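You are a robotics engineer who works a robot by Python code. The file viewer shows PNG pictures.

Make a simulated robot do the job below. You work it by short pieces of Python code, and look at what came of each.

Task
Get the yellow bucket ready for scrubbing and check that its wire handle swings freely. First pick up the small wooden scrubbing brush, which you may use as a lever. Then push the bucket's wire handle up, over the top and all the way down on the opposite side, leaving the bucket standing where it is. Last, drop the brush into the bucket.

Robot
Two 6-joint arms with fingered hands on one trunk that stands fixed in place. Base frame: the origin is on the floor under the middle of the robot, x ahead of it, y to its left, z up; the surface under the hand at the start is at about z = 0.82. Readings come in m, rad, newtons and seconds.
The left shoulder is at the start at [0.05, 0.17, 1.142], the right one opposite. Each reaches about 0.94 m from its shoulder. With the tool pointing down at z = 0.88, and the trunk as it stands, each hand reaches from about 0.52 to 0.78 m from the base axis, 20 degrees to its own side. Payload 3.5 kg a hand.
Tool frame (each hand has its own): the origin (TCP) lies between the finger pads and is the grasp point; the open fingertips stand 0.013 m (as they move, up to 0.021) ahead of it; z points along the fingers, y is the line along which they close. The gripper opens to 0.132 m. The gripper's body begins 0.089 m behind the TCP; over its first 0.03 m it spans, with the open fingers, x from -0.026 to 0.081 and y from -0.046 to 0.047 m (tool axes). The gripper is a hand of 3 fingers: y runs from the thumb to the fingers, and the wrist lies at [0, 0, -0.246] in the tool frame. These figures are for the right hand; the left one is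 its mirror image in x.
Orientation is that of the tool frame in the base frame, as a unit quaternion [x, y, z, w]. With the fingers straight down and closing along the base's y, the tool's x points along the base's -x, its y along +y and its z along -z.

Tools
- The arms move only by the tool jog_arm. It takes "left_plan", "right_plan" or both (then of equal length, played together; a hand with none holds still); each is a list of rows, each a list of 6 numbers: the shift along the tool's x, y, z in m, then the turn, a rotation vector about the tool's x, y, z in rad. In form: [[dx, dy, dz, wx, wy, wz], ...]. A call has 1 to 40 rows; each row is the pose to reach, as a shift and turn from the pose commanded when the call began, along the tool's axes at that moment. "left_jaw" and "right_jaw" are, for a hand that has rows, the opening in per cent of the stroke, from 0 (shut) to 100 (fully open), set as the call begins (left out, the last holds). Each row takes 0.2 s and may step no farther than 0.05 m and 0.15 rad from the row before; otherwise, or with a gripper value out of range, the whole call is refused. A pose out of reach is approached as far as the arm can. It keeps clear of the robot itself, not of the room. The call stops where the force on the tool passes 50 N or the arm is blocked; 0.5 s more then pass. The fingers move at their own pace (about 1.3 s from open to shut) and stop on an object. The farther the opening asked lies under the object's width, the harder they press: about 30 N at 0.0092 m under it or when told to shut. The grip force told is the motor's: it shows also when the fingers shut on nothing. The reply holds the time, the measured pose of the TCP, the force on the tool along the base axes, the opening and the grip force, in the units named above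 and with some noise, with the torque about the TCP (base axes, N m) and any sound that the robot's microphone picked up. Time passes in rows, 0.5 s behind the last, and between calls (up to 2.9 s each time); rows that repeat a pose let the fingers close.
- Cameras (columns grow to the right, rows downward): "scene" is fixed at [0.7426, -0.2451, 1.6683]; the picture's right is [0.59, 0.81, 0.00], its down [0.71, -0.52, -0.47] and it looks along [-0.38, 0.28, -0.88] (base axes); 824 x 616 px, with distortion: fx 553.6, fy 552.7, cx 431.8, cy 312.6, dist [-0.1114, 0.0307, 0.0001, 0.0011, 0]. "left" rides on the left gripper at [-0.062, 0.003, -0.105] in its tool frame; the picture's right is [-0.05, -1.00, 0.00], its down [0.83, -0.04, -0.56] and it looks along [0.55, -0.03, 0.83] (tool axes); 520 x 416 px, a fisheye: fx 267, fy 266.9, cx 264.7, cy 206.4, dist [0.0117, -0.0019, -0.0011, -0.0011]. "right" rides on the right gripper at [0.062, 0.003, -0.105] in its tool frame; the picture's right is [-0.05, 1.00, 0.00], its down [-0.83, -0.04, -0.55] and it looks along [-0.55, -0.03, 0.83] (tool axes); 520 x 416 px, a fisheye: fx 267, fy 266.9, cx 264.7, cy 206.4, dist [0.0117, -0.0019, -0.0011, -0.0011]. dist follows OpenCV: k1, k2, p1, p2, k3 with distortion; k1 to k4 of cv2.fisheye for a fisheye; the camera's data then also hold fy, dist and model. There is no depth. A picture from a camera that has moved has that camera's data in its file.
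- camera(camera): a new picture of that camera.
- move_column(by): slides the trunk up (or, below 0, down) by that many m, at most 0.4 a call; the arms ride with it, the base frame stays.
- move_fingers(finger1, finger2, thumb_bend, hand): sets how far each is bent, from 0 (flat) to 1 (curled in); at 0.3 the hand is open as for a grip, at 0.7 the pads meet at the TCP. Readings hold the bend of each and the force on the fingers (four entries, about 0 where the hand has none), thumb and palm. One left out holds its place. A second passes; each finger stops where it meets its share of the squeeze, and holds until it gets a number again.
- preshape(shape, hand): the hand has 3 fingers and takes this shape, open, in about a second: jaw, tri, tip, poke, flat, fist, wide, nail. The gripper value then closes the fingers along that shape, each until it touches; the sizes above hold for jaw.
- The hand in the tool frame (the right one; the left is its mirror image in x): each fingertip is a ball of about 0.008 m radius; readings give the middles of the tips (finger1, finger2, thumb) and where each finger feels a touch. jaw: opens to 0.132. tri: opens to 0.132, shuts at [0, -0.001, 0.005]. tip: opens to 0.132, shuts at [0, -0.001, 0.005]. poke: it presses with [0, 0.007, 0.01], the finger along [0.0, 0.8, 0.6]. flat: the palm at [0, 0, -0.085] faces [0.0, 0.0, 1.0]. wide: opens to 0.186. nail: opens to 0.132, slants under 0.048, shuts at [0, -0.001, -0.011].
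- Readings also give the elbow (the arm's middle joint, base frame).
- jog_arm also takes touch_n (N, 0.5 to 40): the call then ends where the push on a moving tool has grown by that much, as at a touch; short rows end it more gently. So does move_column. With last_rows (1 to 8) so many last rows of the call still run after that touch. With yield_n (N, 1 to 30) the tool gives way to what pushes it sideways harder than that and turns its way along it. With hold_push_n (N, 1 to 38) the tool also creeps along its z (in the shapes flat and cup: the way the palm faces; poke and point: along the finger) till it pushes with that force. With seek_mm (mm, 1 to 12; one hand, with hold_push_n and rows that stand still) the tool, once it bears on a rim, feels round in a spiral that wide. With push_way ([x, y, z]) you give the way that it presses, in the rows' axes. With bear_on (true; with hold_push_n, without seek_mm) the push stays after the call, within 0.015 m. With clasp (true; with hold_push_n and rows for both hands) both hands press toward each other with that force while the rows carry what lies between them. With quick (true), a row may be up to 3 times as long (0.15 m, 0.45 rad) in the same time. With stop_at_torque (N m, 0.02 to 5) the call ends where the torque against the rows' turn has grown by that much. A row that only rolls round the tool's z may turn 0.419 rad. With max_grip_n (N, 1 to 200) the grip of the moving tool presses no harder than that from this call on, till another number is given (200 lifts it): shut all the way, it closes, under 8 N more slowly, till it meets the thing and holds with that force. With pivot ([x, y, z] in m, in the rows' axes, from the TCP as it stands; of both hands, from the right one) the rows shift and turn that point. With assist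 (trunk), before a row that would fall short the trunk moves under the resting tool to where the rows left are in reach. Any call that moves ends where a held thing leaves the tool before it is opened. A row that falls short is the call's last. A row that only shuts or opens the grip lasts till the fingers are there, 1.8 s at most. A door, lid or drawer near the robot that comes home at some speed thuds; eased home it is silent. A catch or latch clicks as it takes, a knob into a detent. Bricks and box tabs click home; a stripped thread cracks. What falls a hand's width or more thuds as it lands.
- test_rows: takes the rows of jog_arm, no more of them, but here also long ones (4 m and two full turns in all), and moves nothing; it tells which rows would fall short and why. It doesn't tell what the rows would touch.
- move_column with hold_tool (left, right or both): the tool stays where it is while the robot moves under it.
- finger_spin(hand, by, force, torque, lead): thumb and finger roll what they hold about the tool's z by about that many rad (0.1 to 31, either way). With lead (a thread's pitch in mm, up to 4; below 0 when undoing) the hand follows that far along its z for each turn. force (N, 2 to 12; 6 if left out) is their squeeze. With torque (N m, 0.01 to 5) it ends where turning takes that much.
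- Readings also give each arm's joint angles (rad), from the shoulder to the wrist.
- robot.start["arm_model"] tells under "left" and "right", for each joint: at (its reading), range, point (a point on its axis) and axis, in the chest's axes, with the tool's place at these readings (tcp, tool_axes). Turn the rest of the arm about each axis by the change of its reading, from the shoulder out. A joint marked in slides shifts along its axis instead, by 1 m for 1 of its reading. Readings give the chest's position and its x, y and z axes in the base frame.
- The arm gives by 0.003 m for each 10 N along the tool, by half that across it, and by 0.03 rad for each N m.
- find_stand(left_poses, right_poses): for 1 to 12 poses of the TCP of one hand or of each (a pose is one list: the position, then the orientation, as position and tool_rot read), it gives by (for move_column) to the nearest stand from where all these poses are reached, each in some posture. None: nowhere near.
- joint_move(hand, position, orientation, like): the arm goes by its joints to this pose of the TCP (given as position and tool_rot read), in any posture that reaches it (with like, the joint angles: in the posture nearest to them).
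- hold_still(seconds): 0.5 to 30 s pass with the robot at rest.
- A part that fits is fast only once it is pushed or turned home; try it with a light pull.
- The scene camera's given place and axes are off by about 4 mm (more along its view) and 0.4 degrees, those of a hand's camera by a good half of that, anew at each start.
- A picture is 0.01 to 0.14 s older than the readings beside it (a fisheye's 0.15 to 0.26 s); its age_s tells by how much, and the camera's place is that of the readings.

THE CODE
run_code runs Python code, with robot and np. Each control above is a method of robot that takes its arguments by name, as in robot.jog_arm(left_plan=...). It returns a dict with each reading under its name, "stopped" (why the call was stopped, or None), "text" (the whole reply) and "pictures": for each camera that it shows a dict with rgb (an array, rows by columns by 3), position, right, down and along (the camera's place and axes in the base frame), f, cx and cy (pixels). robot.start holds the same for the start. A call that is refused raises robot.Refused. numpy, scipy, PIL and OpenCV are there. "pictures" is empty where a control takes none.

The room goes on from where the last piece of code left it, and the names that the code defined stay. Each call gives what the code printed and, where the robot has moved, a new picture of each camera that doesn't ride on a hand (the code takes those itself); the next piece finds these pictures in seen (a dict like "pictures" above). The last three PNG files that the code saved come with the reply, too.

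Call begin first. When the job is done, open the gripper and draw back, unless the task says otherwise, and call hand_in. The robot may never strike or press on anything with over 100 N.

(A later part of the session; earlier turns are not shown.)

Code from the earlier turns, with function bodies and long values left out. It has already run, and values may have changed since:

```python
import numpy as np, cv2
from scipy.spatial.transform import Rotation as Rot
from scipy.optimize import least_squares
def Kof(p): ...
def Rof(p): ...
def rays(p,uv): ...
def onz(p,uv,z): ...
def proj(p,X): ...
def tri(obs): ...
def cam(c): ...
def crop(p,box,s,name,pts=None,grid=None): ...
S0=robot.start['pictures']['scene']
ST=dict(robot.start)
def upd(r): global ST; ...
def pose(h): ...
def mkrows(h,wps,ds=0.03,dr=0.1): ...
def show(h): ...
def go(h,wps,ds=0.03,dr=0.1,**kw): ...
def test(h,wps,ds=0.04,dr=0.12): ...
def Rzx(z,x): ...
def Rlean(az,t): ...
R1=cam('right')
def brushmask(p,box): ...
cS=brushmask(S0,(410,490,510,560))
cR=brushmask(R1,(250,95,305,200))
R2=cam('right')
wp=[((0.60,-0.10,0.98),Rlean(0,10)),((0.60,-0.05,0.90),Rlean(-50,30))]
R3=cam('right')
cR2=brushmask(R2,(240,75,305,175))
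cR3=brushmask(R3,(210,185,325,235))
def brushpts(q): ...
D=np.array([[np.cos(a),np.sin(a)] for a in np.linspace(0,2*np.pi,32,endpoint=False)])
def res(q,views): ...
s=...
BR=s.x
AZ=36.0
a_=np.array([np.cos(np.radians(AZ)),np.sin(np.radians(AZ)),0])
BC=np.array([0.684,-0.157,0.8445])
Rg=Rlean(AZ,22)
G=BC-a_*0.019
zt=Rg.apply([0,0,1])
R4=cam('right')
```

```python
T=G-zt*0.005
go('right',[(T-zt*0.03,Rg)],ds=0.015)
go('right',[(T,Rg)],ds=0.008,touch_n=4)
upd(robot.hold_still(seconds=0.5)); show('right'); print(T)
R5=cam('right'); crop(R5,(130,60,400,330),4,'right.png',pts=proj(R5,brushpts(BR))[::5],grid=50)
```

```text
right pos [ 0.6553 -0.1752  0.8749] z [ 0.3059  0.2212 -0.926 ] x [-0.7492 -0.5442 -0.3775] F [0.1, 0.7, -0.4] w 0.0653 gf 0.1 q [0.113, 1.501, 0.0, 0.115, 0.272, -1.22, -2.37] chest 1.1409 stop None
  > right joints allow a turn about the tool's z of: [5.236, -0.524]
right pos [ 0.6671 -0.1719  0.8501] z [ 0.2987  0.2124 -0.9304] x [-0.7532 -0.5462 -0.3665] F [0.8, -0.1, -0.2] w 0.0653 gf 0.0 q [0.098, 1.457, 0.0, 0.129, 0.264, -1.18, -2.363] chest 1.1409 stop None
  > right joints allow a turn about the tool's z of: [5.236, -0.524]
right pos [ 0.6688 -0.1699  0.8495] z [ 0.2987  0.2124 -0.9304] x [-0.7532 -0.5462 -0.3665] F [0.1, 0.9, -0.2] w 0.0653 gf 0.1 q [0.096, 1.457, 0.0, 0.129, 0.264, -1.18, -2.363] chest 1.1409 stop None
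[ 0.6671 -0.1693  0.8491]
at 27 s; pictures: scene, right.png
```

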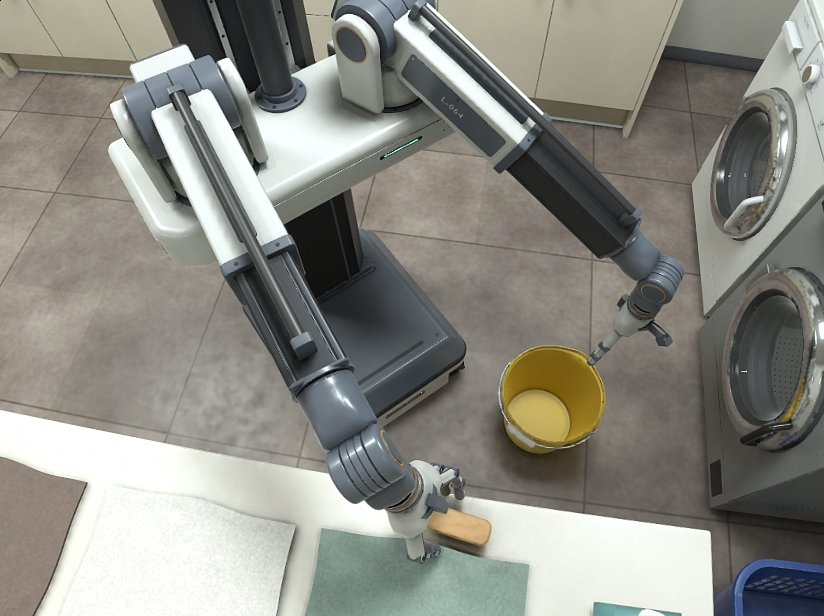

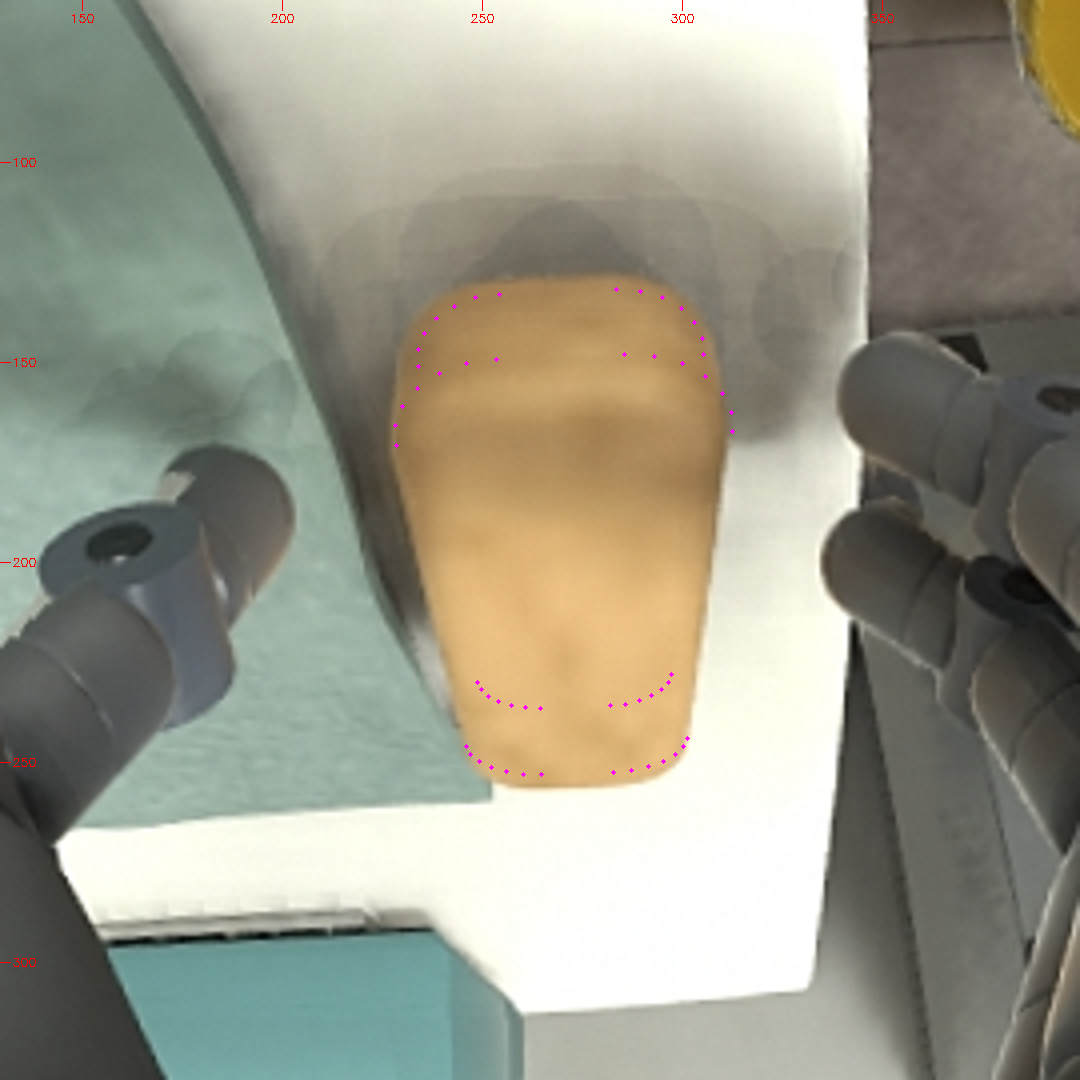

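```python
r=upd(robot.jog_arm(right_plan=[[0]*6]*6,right_jaw=0,max_grip_n=18)); print(r['text'])
PG,RG=pose('right')
R6=cam('right'); crop(R6,(130,60,400,330),3,'a.png',grid=50)
go('right',[(PG+[0,0,0.05],RG)],ds=0.008)
print(ST['right_fingertips'],ST['right_finger forces'])
upd(robot.hold_still(seconds=0.5))
R7=cam('right'); crop(R7,(130,60,400,330),3,'b.png',grid=50)
```

```text
t: 30.2
left_position: [0.5804, 0.3597, 0.6234]
left_tool_rot: [-0.001, 1.0, 0.001, 0.0]
left_wrist_force: [-0.1, -0.2, -0.3]
left_mean force: [0.05, -0.07, 0.02]
left_ft_torque: [-0.01, 0.04, -0.01]
left_width: 0.1319
left_gripper_force: 0.0
left_shape: jaw
left_bend: [0.3, 0.3, 0.3]
left_finger forces: [0.0, 0.0, 0.1, 0.0, 0.0, 0.1]
left_fingertips: [[-0.0124, 0.0741, 0.0044], [0.0117, 0.0742, 0.005], [0.0002, -0.0752, 0.0037]]
left_joint angles: [0.344, 1.121, 0.0, 0.204, -0.002, -1.117, 1.227]
left_elbow: [0.4932, 0.3313, 0.9137]
right_position: [0.6688, -0.17, 0.8494]
right_tool_rot: [-0.303, 0.935, 0.056, 0.178]
right_wrist_force: [-0.1, 0.2, 0.5]
right_mean force: [0.07, -0.03, 0.07]
right_ft_torque: [0.04, 0.04, 0.01]
right_width: 0.0311
right_gripper_force: 17.9
right_shape: jaw
right_bend: [0.61, 0.61, 0.6]
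right_finger forces: [8.2, 8.0, 0.1, 0.0, 16.1, 0.1]
right_fingertips: [[0.0117, 0.0224, 0.0048], [-0.0122, 0.0231, 0.0046], [-0.0007, -0.0242, 0.0043]]
right_touch: [[0.0104, 0.0183, 0.0052], [-0.0123, 0.0183, 0.0047], [0.0005, -0.0184, 0.0047]]
right_joint angles: [0.096, 1.457, 0.0, 0.129, 0.264, -1.18, -2.363]
right_elbow: [0.4957, -0.2146, 1.0907]
right joints allow a turn about the tool's z of: [5.236, -0.524]
trunk travel left (down, up): [-0.627, 0.083]
chest position: [0.0007, 0.0003, 1.1409]
chest axes: [[1.0, 0.0, -0.001], [0.0, 1.0, -0.0002], [0.001, 0.0002, 1.0]]
right pos [ 0.6672 -0.1705  0.8986] z [ 0.3006  0.2132 -0.9296] x [-0.7521 -0.5463 -0.3686] F [-0.7, 0.7, -0.1] w 0.0311 gf 18.2 q [0.098, 1.548, 0.0, 0.124, 0.255, -1.267, -2.339] chest 1.1409 stop None
  > right joints allow a turn about the tool's z of: [5.236, -0.524]
[[0.0117, 0.0224, 0.0048], [-0.0122, 0.0231, 0.0046], [-0.0007, -0.0242, 0.0043]] [8.1, 8.0, 0.0, 0.0, 16.1, 0.0]
at 32 s; pictures: scene, a.png, b.png
```

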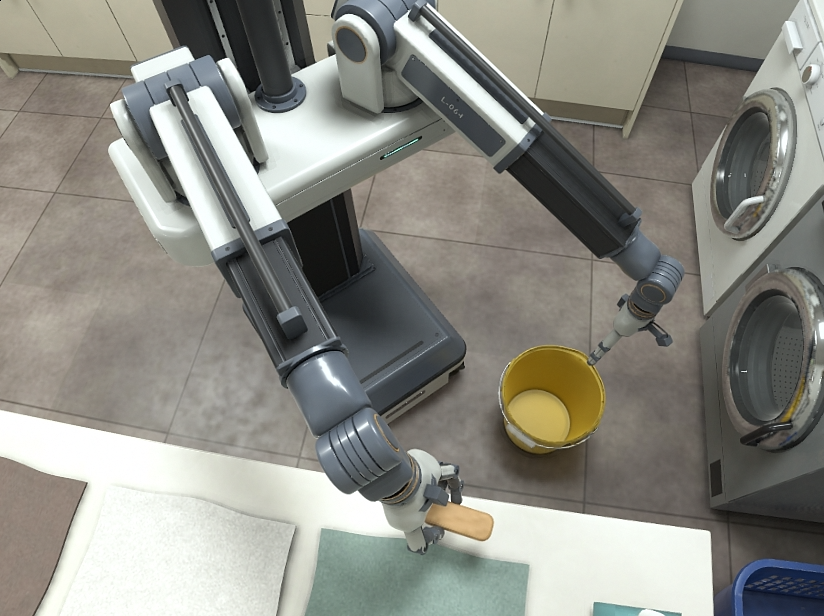

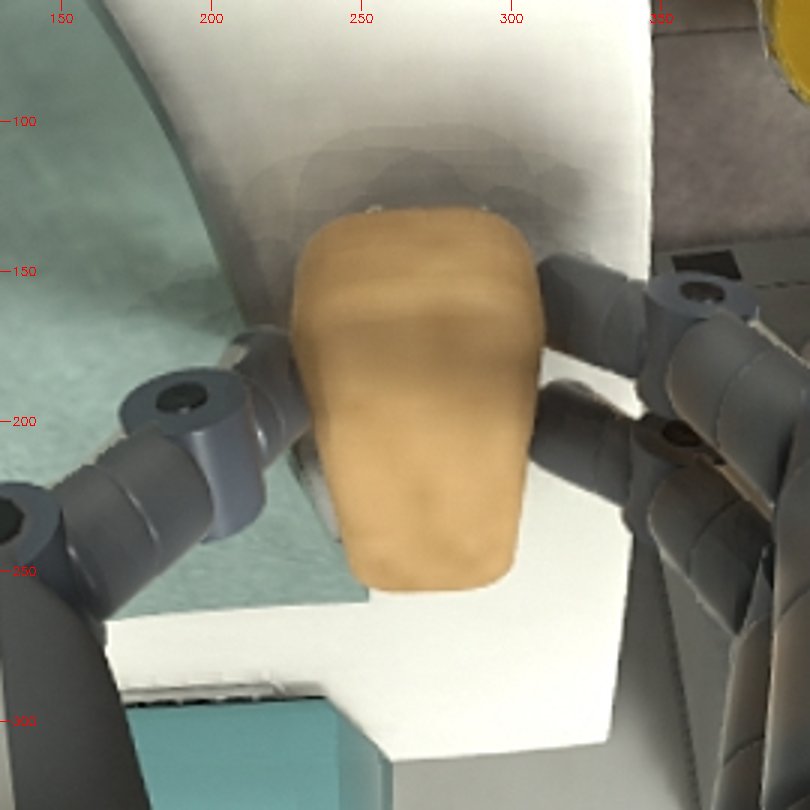

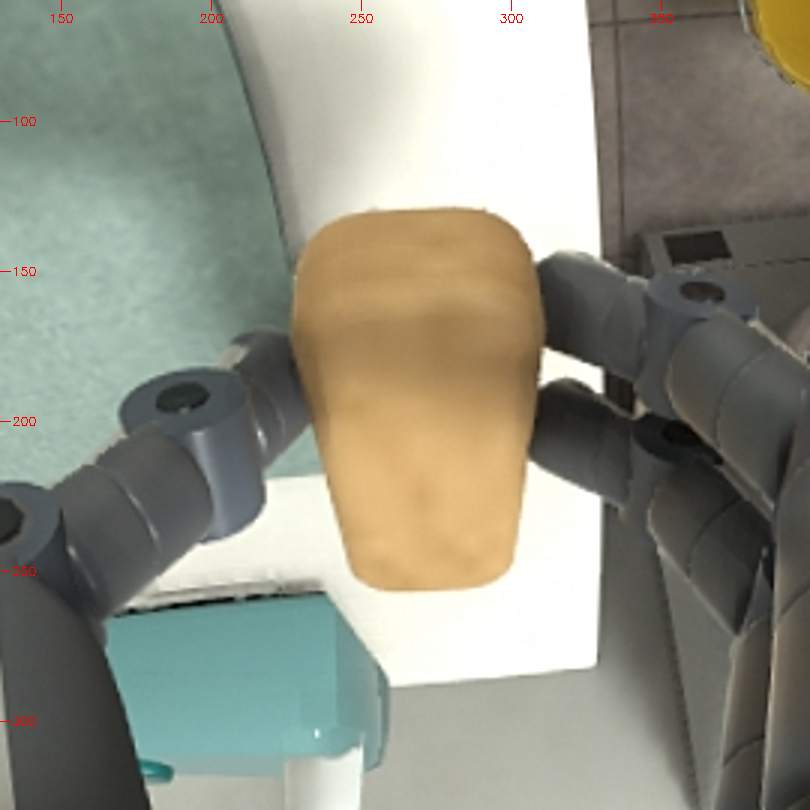

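```python
# brush frame in tool frame
RB0=Rot.from_euler('z',np.radians(36)); 
B_R=RG.inv()*RB0; B_p=RG.inv().apply(np.array([0.6841,-0.1565,0.8445])-PG); B_p[1]=0
print(B_p,B_R.as_matrix())
wl=[((0.50,0.50,0.85),Rlean(20,0)),((0.28,0.70,0.98),Rlean(50,0))]
test('left',wl); go('left',wl)
wr=[((0.66,-0.16,0.96),RG),((0.58,0.0,0.96),Rlean(55,15)),((0.56,0.08,0.90),Rlean(70,10))]
test('right',wr); go('right',wr,ds=0.025)
```

```text
[-0.0171  0.      0.012 ] [[-0.9304  0.0008 -0.3665]
 [ 0.0021  1.     -0.0031]
 [ 0.3665 -0.0037 -0.9304]]
every row is in reach
left fingertips at the last pose, as now bent (base frame): [[0.232, 0.759, 0.973], [0.216, 0.74, 0.973], [0.338, 0.653, 0.974]]
left pos [0.2801 0.7041 0.9768] z [ 0.0008 -0.0018 -1.    ] x [-0.6455 -0.7638  0.0008] F [0.2, 0.2, -0.7] w 0.1319 gf 0.0 q [1.164, 1.712, 0.0, 0.166, 0.002, -1.71, 1.276] chest 1.1408 stop None
  > left joints allow a turn about the tool's z of: [4.189, -1.745]
every row is in reach
right fingertips at the last pose, as now bent (base frame): [[0.536, 0.078, 0.893], [0.544, 0.1, 0.897], [0.585, 0.073, 0.896]]
right pos [0.5614 0.0803 0.8991] z [ 0.0623  0.1679 -0.9838] x [-0.3343 -0.9253 -0.1791] F [0.5, 0.0, -1.7] w 0.031 gf 17.8 q [-0.396, 1.571, 0.0, 0.117, 0.134, -1.449, -2.409] chest 1.1408 stop None
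  > right joints allow a turn about the tool's z of: [5.411, -0.524]
at 41 s; pictures: scene
```

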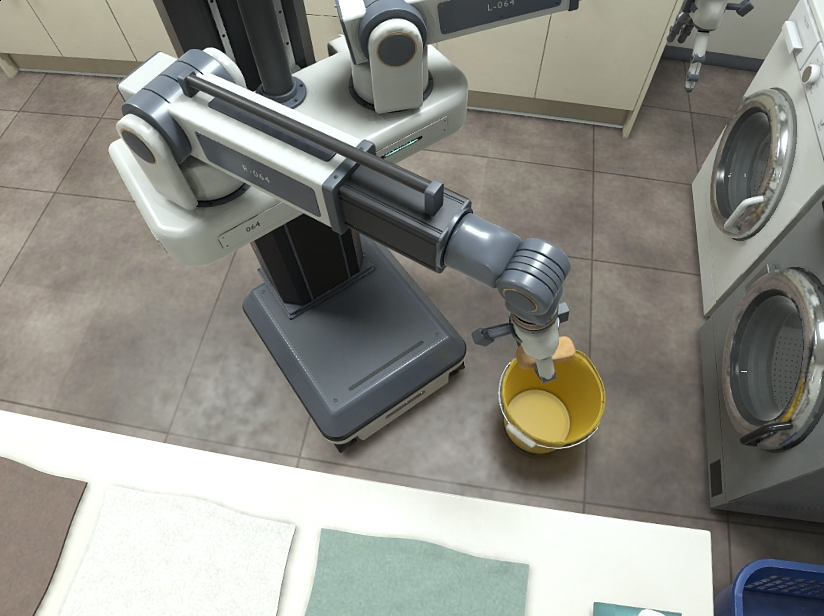

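```python
upd(robot.move_column(by=-0.22)); show('right'); upd(robot.hold_still(seconds=0.5))
RA=cam('right'); crop(RA,(0,0,520,416),2,'a.png',grid=50)
upd(robot.move_column(by=-0.2)); show('right'); show('left'); upd(robot.hold_still(seconds=0.5))
RB=cam('right'); crop(RB,(0,0,520,416),2,'b.png',grid=50)
```

```text
right pos [0.561  0.0802 0.6799] z [ 0.0586  0.1699 -0.9837] x [-0.3373 -0.9241 -0.1797] F [0.9, -0.9, 0.2] w 0.031 gf 18.0 q [-0.396, 1.571, 0.0, 0.117, 0.134, -1.45, -2.405] chest 0.9224 stop None
right pos [0.5598 0.0795 0.4797] z [ 0.0586  0.1699 -0.9837] x [-0.3373 -0.9241 -0.1797] F [-0.7, 0.3, -0.6] w 0.031 gf 17.8 q [-0.396, 1.571, 0.0, 0.117, 0.134, -1.45, -2.405] chest 0.7225 stop None
left pos [0.2802 0.7028 0.5569] z [ 0.0008 -0.0018 -1.    ] x [-0.6455 -0.7638  0.0008] F [-0.2, 0.1, 0.5] w 0.1319 gf 0.0 q [1.164, 1.71, 0.0, 0.166, 0.002, -1.709, 1.276] chest 0.7225 stop None
at 49 s; pictures: scene, a.png, b.png
```

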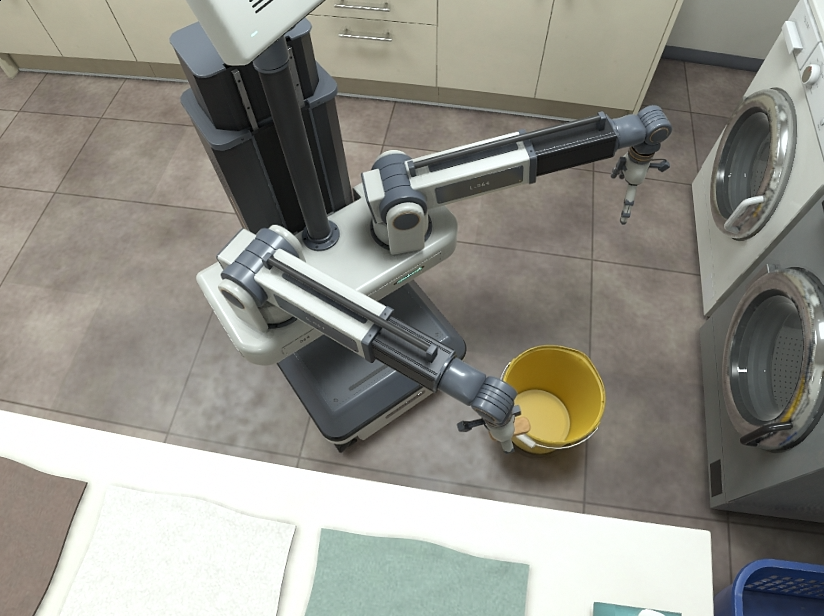

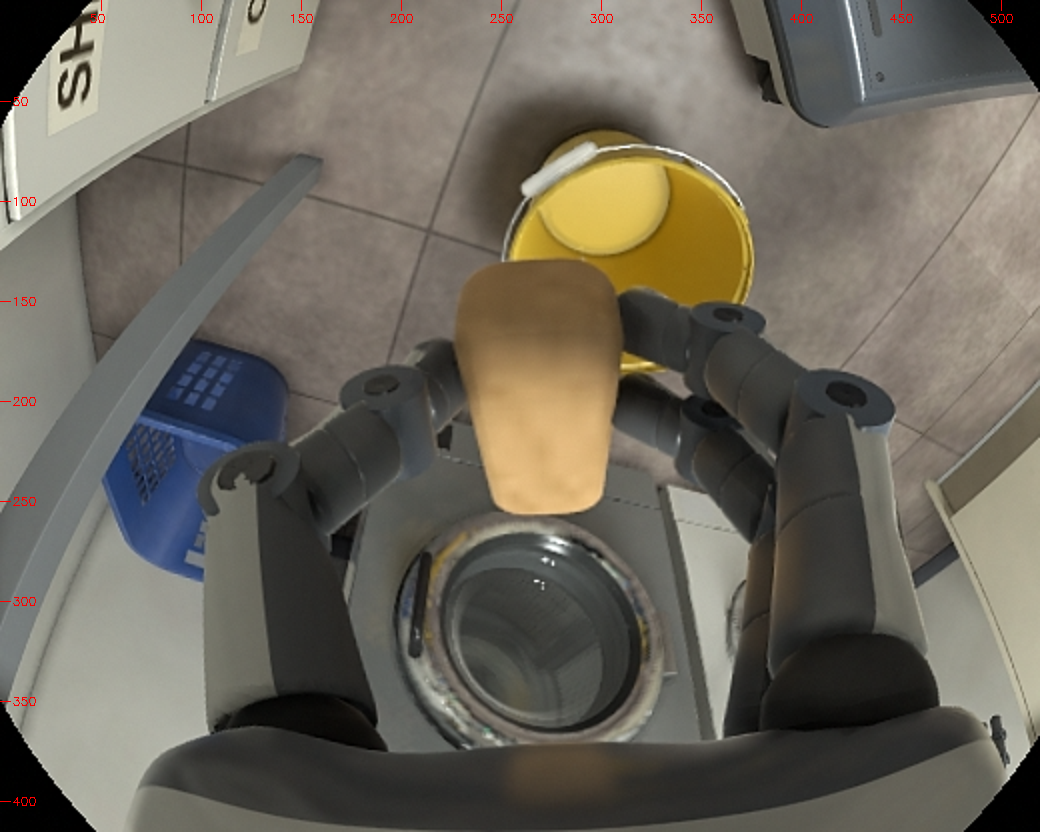

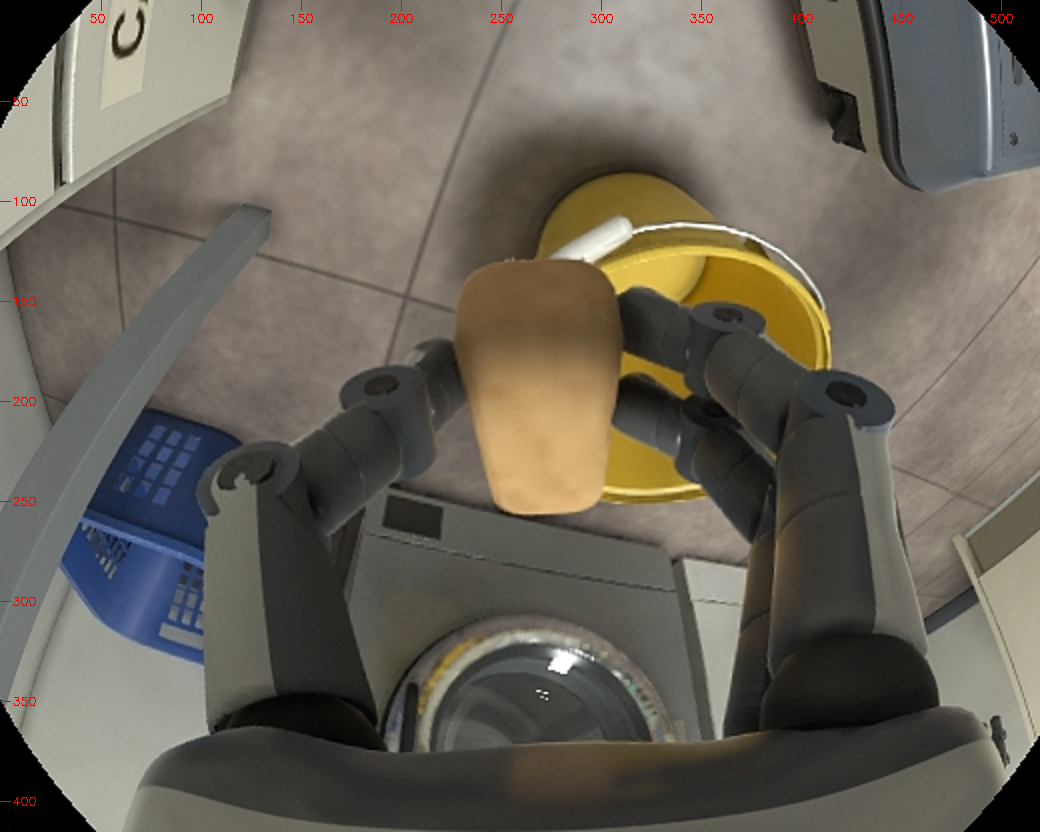

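```python
go('right',[((0.56,0.19,0.43),Rlean(100,8))]); upd(robot.hold_still(seconds=0.5))
RC=cam('right'); crop(RC,(80,0,460,260),3,'a.png',grid=20)
wr=[((0.50,0.27,0.43),Rlean(40,15)),((0.44,0.27,0.42),Rlean(14,35))]
test('right',wr); go('right',wr); upd(robot.hold_still(seconds=0.5))
RD=cam('right'); crop(RD,(80,0,460,260),3,'b.png',grid=20)
```

```text
right pos [0.5623 0.1893 0.4295] z [-0.0235  0.1367 -0.9903] x [ 0.1749 -0.9748 -0.1387] F [0.1, 0.1, -0.1] w 0.031 gf 18.3 q [-0.56, 1.491, 0.0, 0.194, 0.129, -1.44, -2.77] chest 0.7225 stop None
  > right joints allow a turn about the tool's z of: [5.76, -0.175]
every row is in reach
right fingertips at the last pose, as now bent (base frame): [[0.427, 0.291, 0.409], [0.446, 0.296, 0.423], [0.448, 0.248, 0.417]]
right pos [0.4411 0.2698 0.4199] z [ 0.5578  0.1389 -0.8183] x [-0.7945 -0.1957 -0.5748] F [-0.4, 0.6, -0.6] w 0.031 gf 18.1 q [-1.012, 1.365, 0.0, 0.068, -0.508, -0.96, -0.592] chest 0.7225 stop None
  > right joints allow a turn about the tool's z of: [3.491, -2.269]
at 56 s; pictures: scene, a.png, b.png
```

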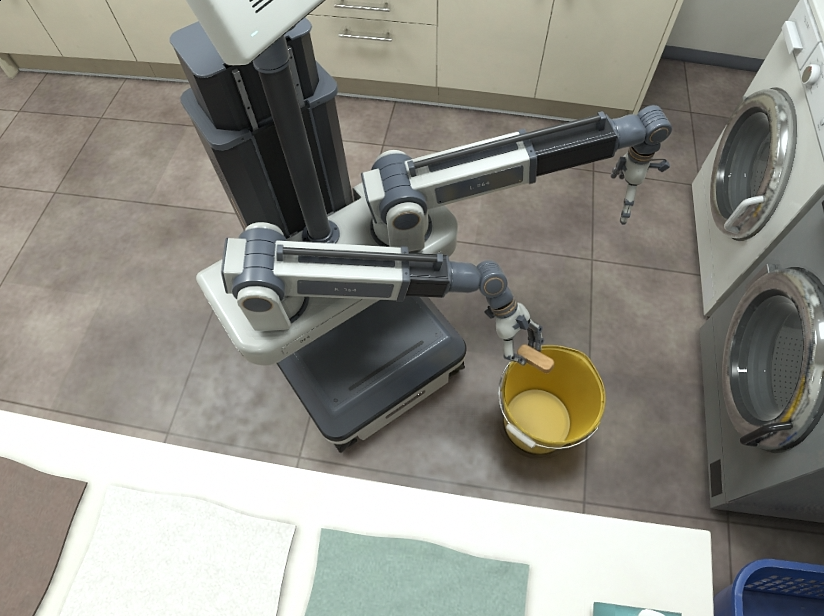

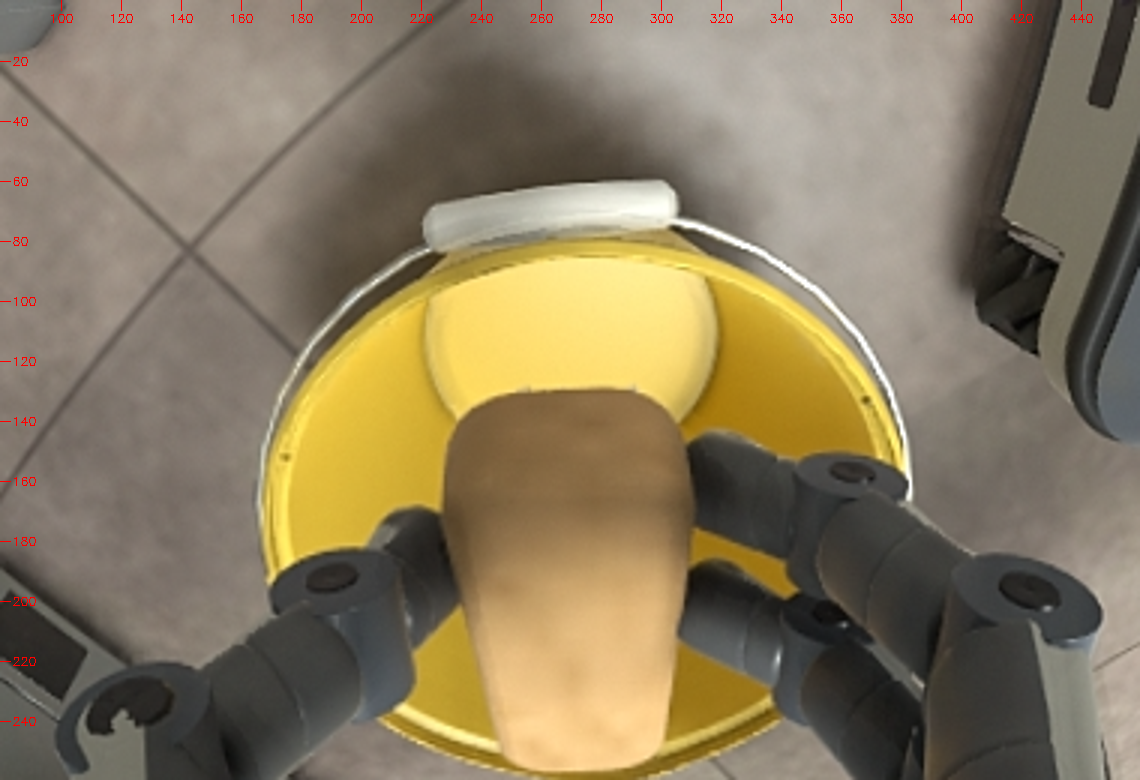

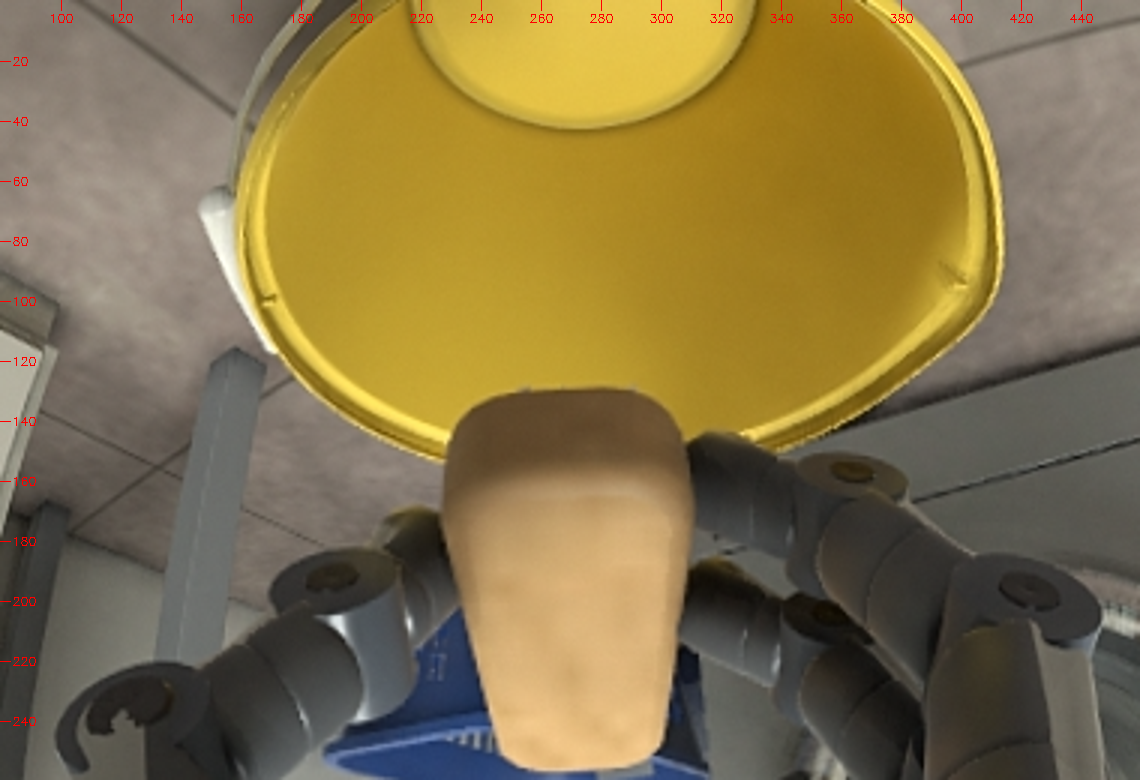

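```python
go('right',[((0.50,0.18,0.43),Rlean(50,15)),((0.585,0.10,0.38),Rlean(100,12))]); upd(robot.hold_still(seconds=0.5))
RE=cam('right'); crop(RE,(0,0,520,416),2,'a.png',grid=20)
wl=[((0.28,0.62,0.52),Rlean(-50,0)),((0.28,0.58,0.48),Rlean(-150,0))]
test('left',wl)
wl2=wl+[((0.27,0.50,0.32),Rlean(-205,-28))]
test('left',wl2,ds=0.2,dr=0.4)
```

```text
right pos [0.5829 0.0979 0.3793] z [-0.0418  0.201  -0.9787] x [ 0.1712 -0.9636 -0.2052] F [0.2, 0.2, 0.1] w 0.031 gf 17.9 q [-0.384, 1.398, 0.0, 0.175, 0.209, -1.367, -2.974] chest 0.7225 stop None
  > right joints allow a turn about the tool's z of: [5.934, 0.0]
left hand would fall short: row 28, 29, 30 (row 28: joint 6 at its end (1 is at the shoulder); short by 0.002 m and 1.396 rad; another posture of the arm reaches the last pose; with assist the robot looks for a place from which the rows are in reach)
left fingertips at the last pose, as now bent (base frame): [[0.307, 0.509, 0.474], [0.327, 0.521, 0.474], [0.243, 0.644, 0.475]]
left hand would fall short: row 10, 11, 12, 13 (row 10: joint 6 at its end (1 is at the shoulder); short by 0.003 m and 1.169 rad; another posture of the arm reaches the last pose; with assist the robot looks for a place from which the rows are in reach)
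left fingertips at the last pose, as now bent (base frame): [[0.231, 0.436, 0.309], [0.251, 0.427, 0.32], [0.304, 0.566, 0.316]]
at 61 s; pictures: scene, a.png
```

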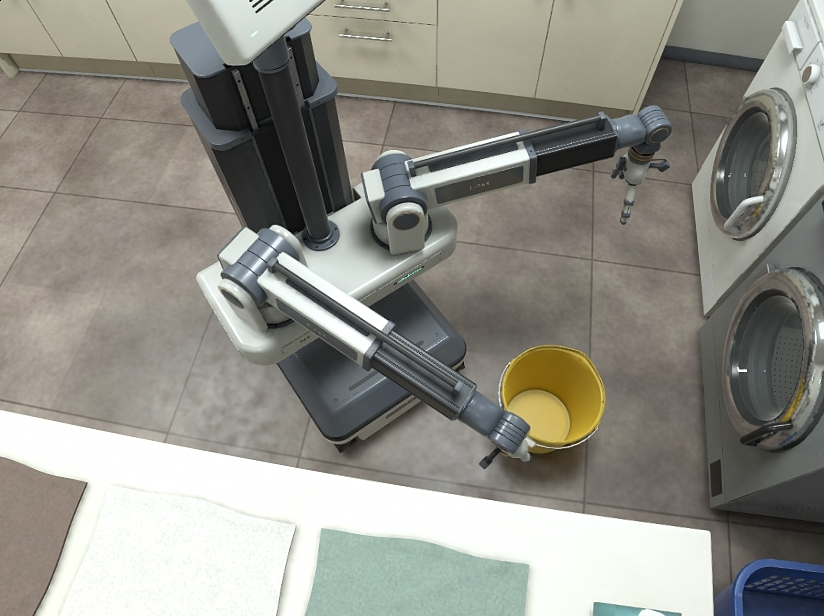

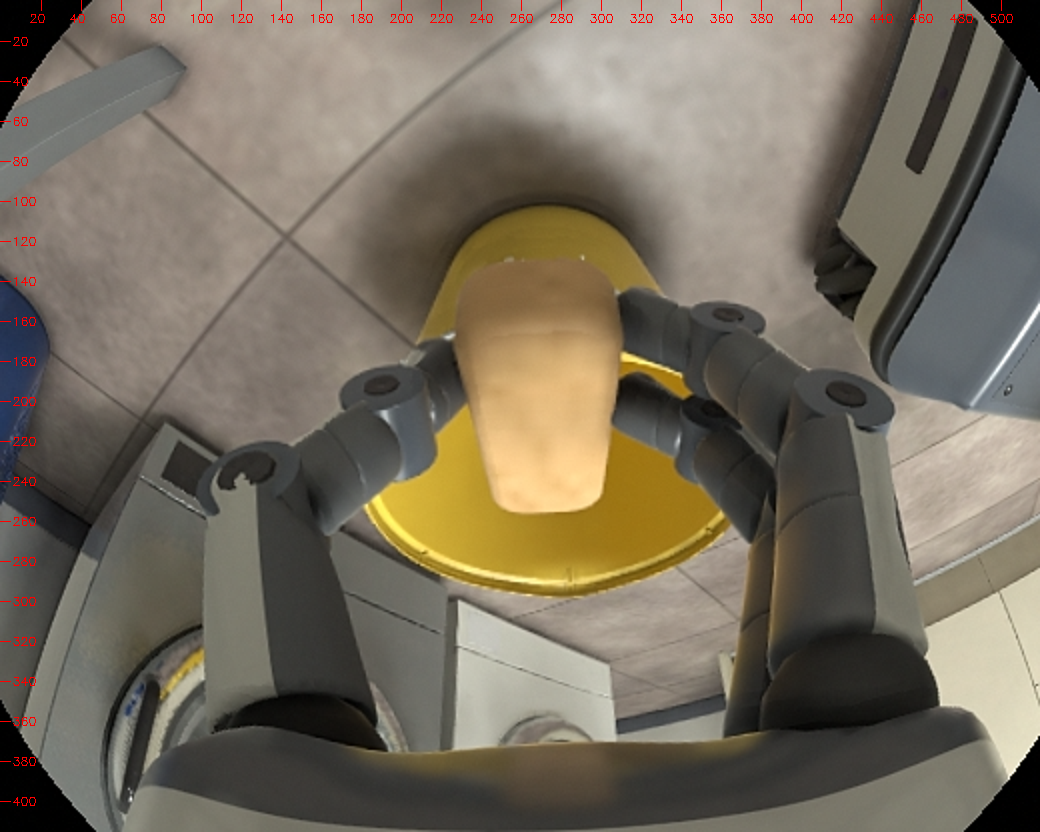

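```python
go('right',[((0.565,0.10,0.38),Rlean(88,12))])
wl=[((0.28,0.62,0.52),Rlean(110,0)),((0.28,0.56,0.46),Rlean(160,-10)),((0.29,0.47,0.34),Rlean(160,-32))]
test('left',wl)
```

```text
right pos [0.5656 0.1022 0.3782] z [ 0.0047  0.2039 -0.979 ] x [-0.0322 -0.9785 -0.2039] F [-0.1, -0.5, -1.0] w 0.031 gf 18.0 q [-0.407, 1.391, 0.0, 0.148, 0.195, -1.306, -2.745] chest 0.7225 stop None
  > right joints allow a turn about the tool's z of: [5.76, -0.175]
left hand would fall short: row 16, 17, 18, 19, 20, 21 (row 16: joint 6 at its end (1 is at the shoulder); short by 0.01 m and 0.122 rad; the last pose is in reach with the trunk moved by 0.05 m; with assist the robot looks for a place from which the rows are in reach)
left fingertips at the last pose, as now bent (base frame): [[0.258, 0.402, 0.329], [0.277, 0.395, 0.341], [0.318, 0.539, 0.336]]
at 62 s; pictures: scene
```

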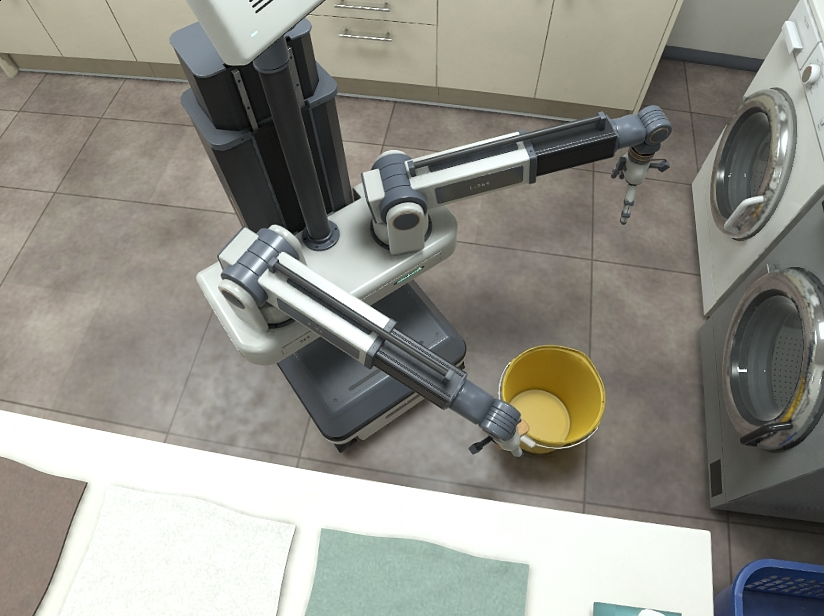

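```python
go('left',[((0.28,0.62,0.52),Rlean(-80,0))],dr=0.12)
wl=[((0.28,0.58,0.48),Rlean(-170,0)),((0.28,0.50,0.36),Rlean(-200,-30))]
test('left',wl)
```

```text
left pos [0.2815 0.6188 0.5196] z [ 0.001   0.0043 -1.    ] x [-0.1705  0.9853  0.0041] F [0.3, 0.9, -0.5] w 0.1319 gf 0.1 q [1.096, 1.658, 0.0, 0.086, 0.0, -1.653, -0.923] chest 0.7225 stop None
  > left joints allow a turn about the tool's z of: [2.094, -3.84]
left hand would fall short: row 18, 19, 20, 21 (row 18: joint 3 at its end (1 is at the shoulder); short by 0.007 m and 0.035 rad; the last pose is in reach with the trunk moved by 0.05 m; with assist the robot looks for a place from which the rows are in reach)
left fingertips at the last pose, as now bent (base frame): [[0.246, 0.433, 0.35], [0.266, 0.426, 0.362], [0.306, 0.57, 0.356]]
at 66 s; pictures: scene
```

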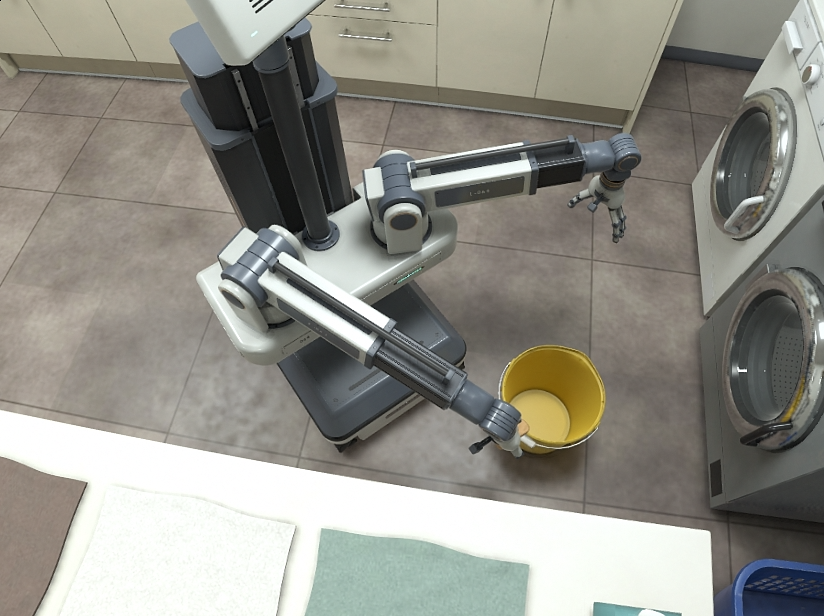

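```python
wl=[((0.27,0.58,0.46),Rlean(-170,0)),((0.25,0.48,0.28),Rlean(-200,-32))]
test('left',wl); go('left',wl); upd(robot.hold_still(seconds=0.6))
LA=cam('left'); crop(LA,(0,0,520,416),2,'a.png',grid=20)
```

```text
left hand would fall short: row 18, 19, 20, 21 (row 18: joint 3 at its end (1 is at the shoulder); short by 0.031 m and 0.105 rad; another posture of the arm reaches the last pose; with assist the robot looks for a place from which the rows are in reach)
left fingertips at the last pose, as now bent (base frame): [[0.217, 0.412, 0.27], [0.236, 0.405, 0.283], [0.276, 0.549, 0.277]]
left pos [0.2622 0.5419 0.3848] z [ 0.2256 -0.0515 -0.9729] x [ 0.9734 -0.0283  0.2272] F [-0.2, -0.2, 0.3] w 0.1319 gf 0.0 q [1.185, 1.339, 0.0, 0.003, 0.241, -1.309, -2.848] chest 0.7225 stop None
  > left hand out of reach, approached as far as the arm can: row 20 (row 20: joint 3 at its end (1 is at the shoulder); short by 0.017 m and 0.07 rad)
  > left joints allow a turn about the tool's z of: [0.175, -5.76]
at 71 s; pictures: scene, a.png
```

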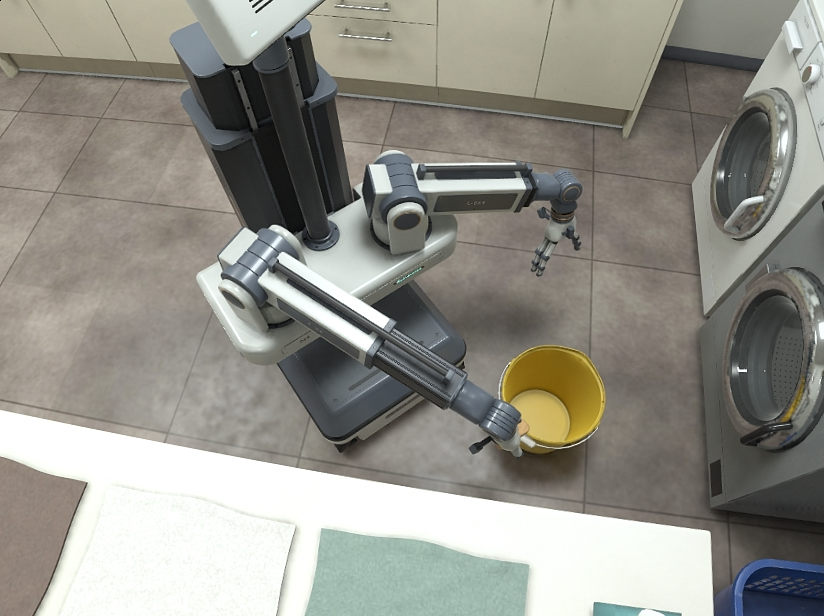

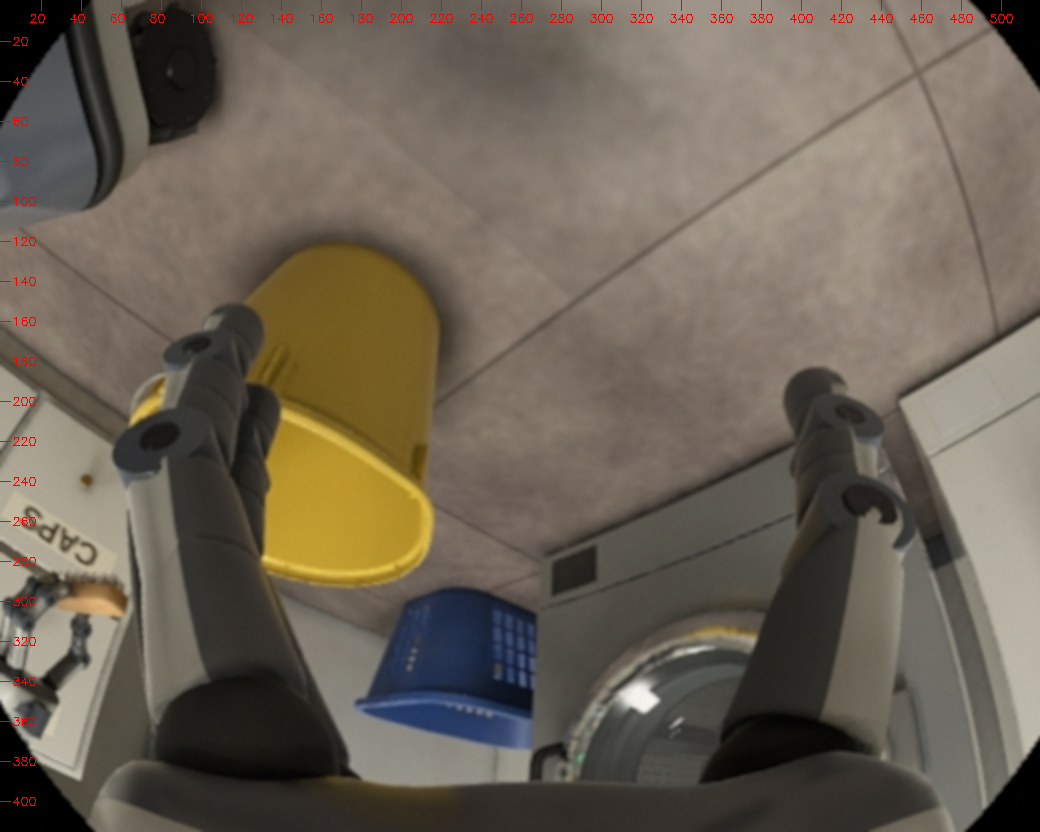

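```python
go('left',[((0.24,0.62,0.42),Rlean(-160,0)),((0.22,0.62,0.40),Rlean(-50,0))],dr=0.12)
go('left',[((0.20,0.62,0.38),Rlean(60,0))],dr=0.12)
wl=[((0.20,0.60,0.33),Rlean(130,-5)),((0.24,0.47,0.27),Rlean(140,-35))]
test('left',wl)
```

```text
left pos [0.2198 0.617  0.399 ] z [ 0.0035  0.0028 -1.    ] x [-0.64    0.7684 -0.0001] F [0.0, -0.3, -1.2] w 0.1319 gf 0.0 q [1.21, 1.412, 0.0, 0.063, 0.002, -1.405, -0.513] chest 0.7225 stop None
  > left joints allow a turn about the tool's z of: [2.443, -3.491]
left pos [0.2007 0.619  0.38  ] z [ 0.003  -0.0052 -1.    ] x [-0.4985 -0.8669  0.003 ] F [-1.3, 0.1, -1.1] w 0.1319 gf 0.0 q [1.25, 1.374, 0.0, 0.065, 0.005, -1.377, 1.367] chest 0.7225 stop None
  > left joints allow a turn about the tool's z of: [4.363, -1.571]
every row is in reach
left fingertips at the last pose, as now bent (base frame): [[0.185, 0.419, 0.259], [0.2, 0.407, 0.273], [0.289, 0.527, 0.266]]
at 79 s; pictures: scene
```

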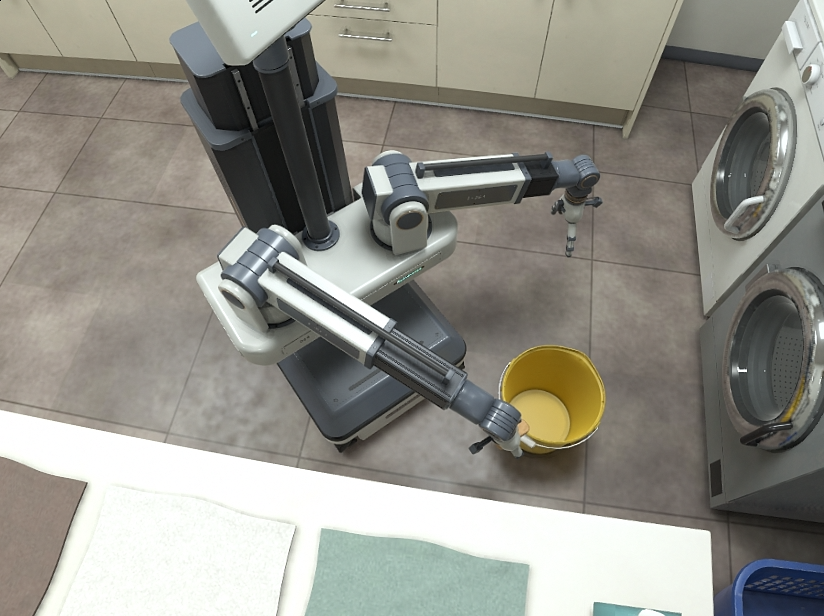

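```python
go('left',wl); upd(robot.hold_still(seconds=0.6))
LB=cam('left'); crop(LB,(0,0,520,416),2,'a.png',grid=20)
crop(LB,(150,120,390,330),5,'b.png',grid=10)
```

```text
left pos [0.2395 0.4732 0.2692] z [ 0.4393 -0.3652 -0.8208] x [ 0.6276 -0.529   0.5712] F [-0.6, -0.4, -0.2] w 0.1319 gf 0.0 q [1.368, 1.012, 0.0, 0.052, 0.541, -1.365, 2.435] chest 0.7225 stop None
  > left joints allow a turn about the tool's z of: [5.411, -0.524]
at 84 s; pictures: scene, a.png, b.png
```

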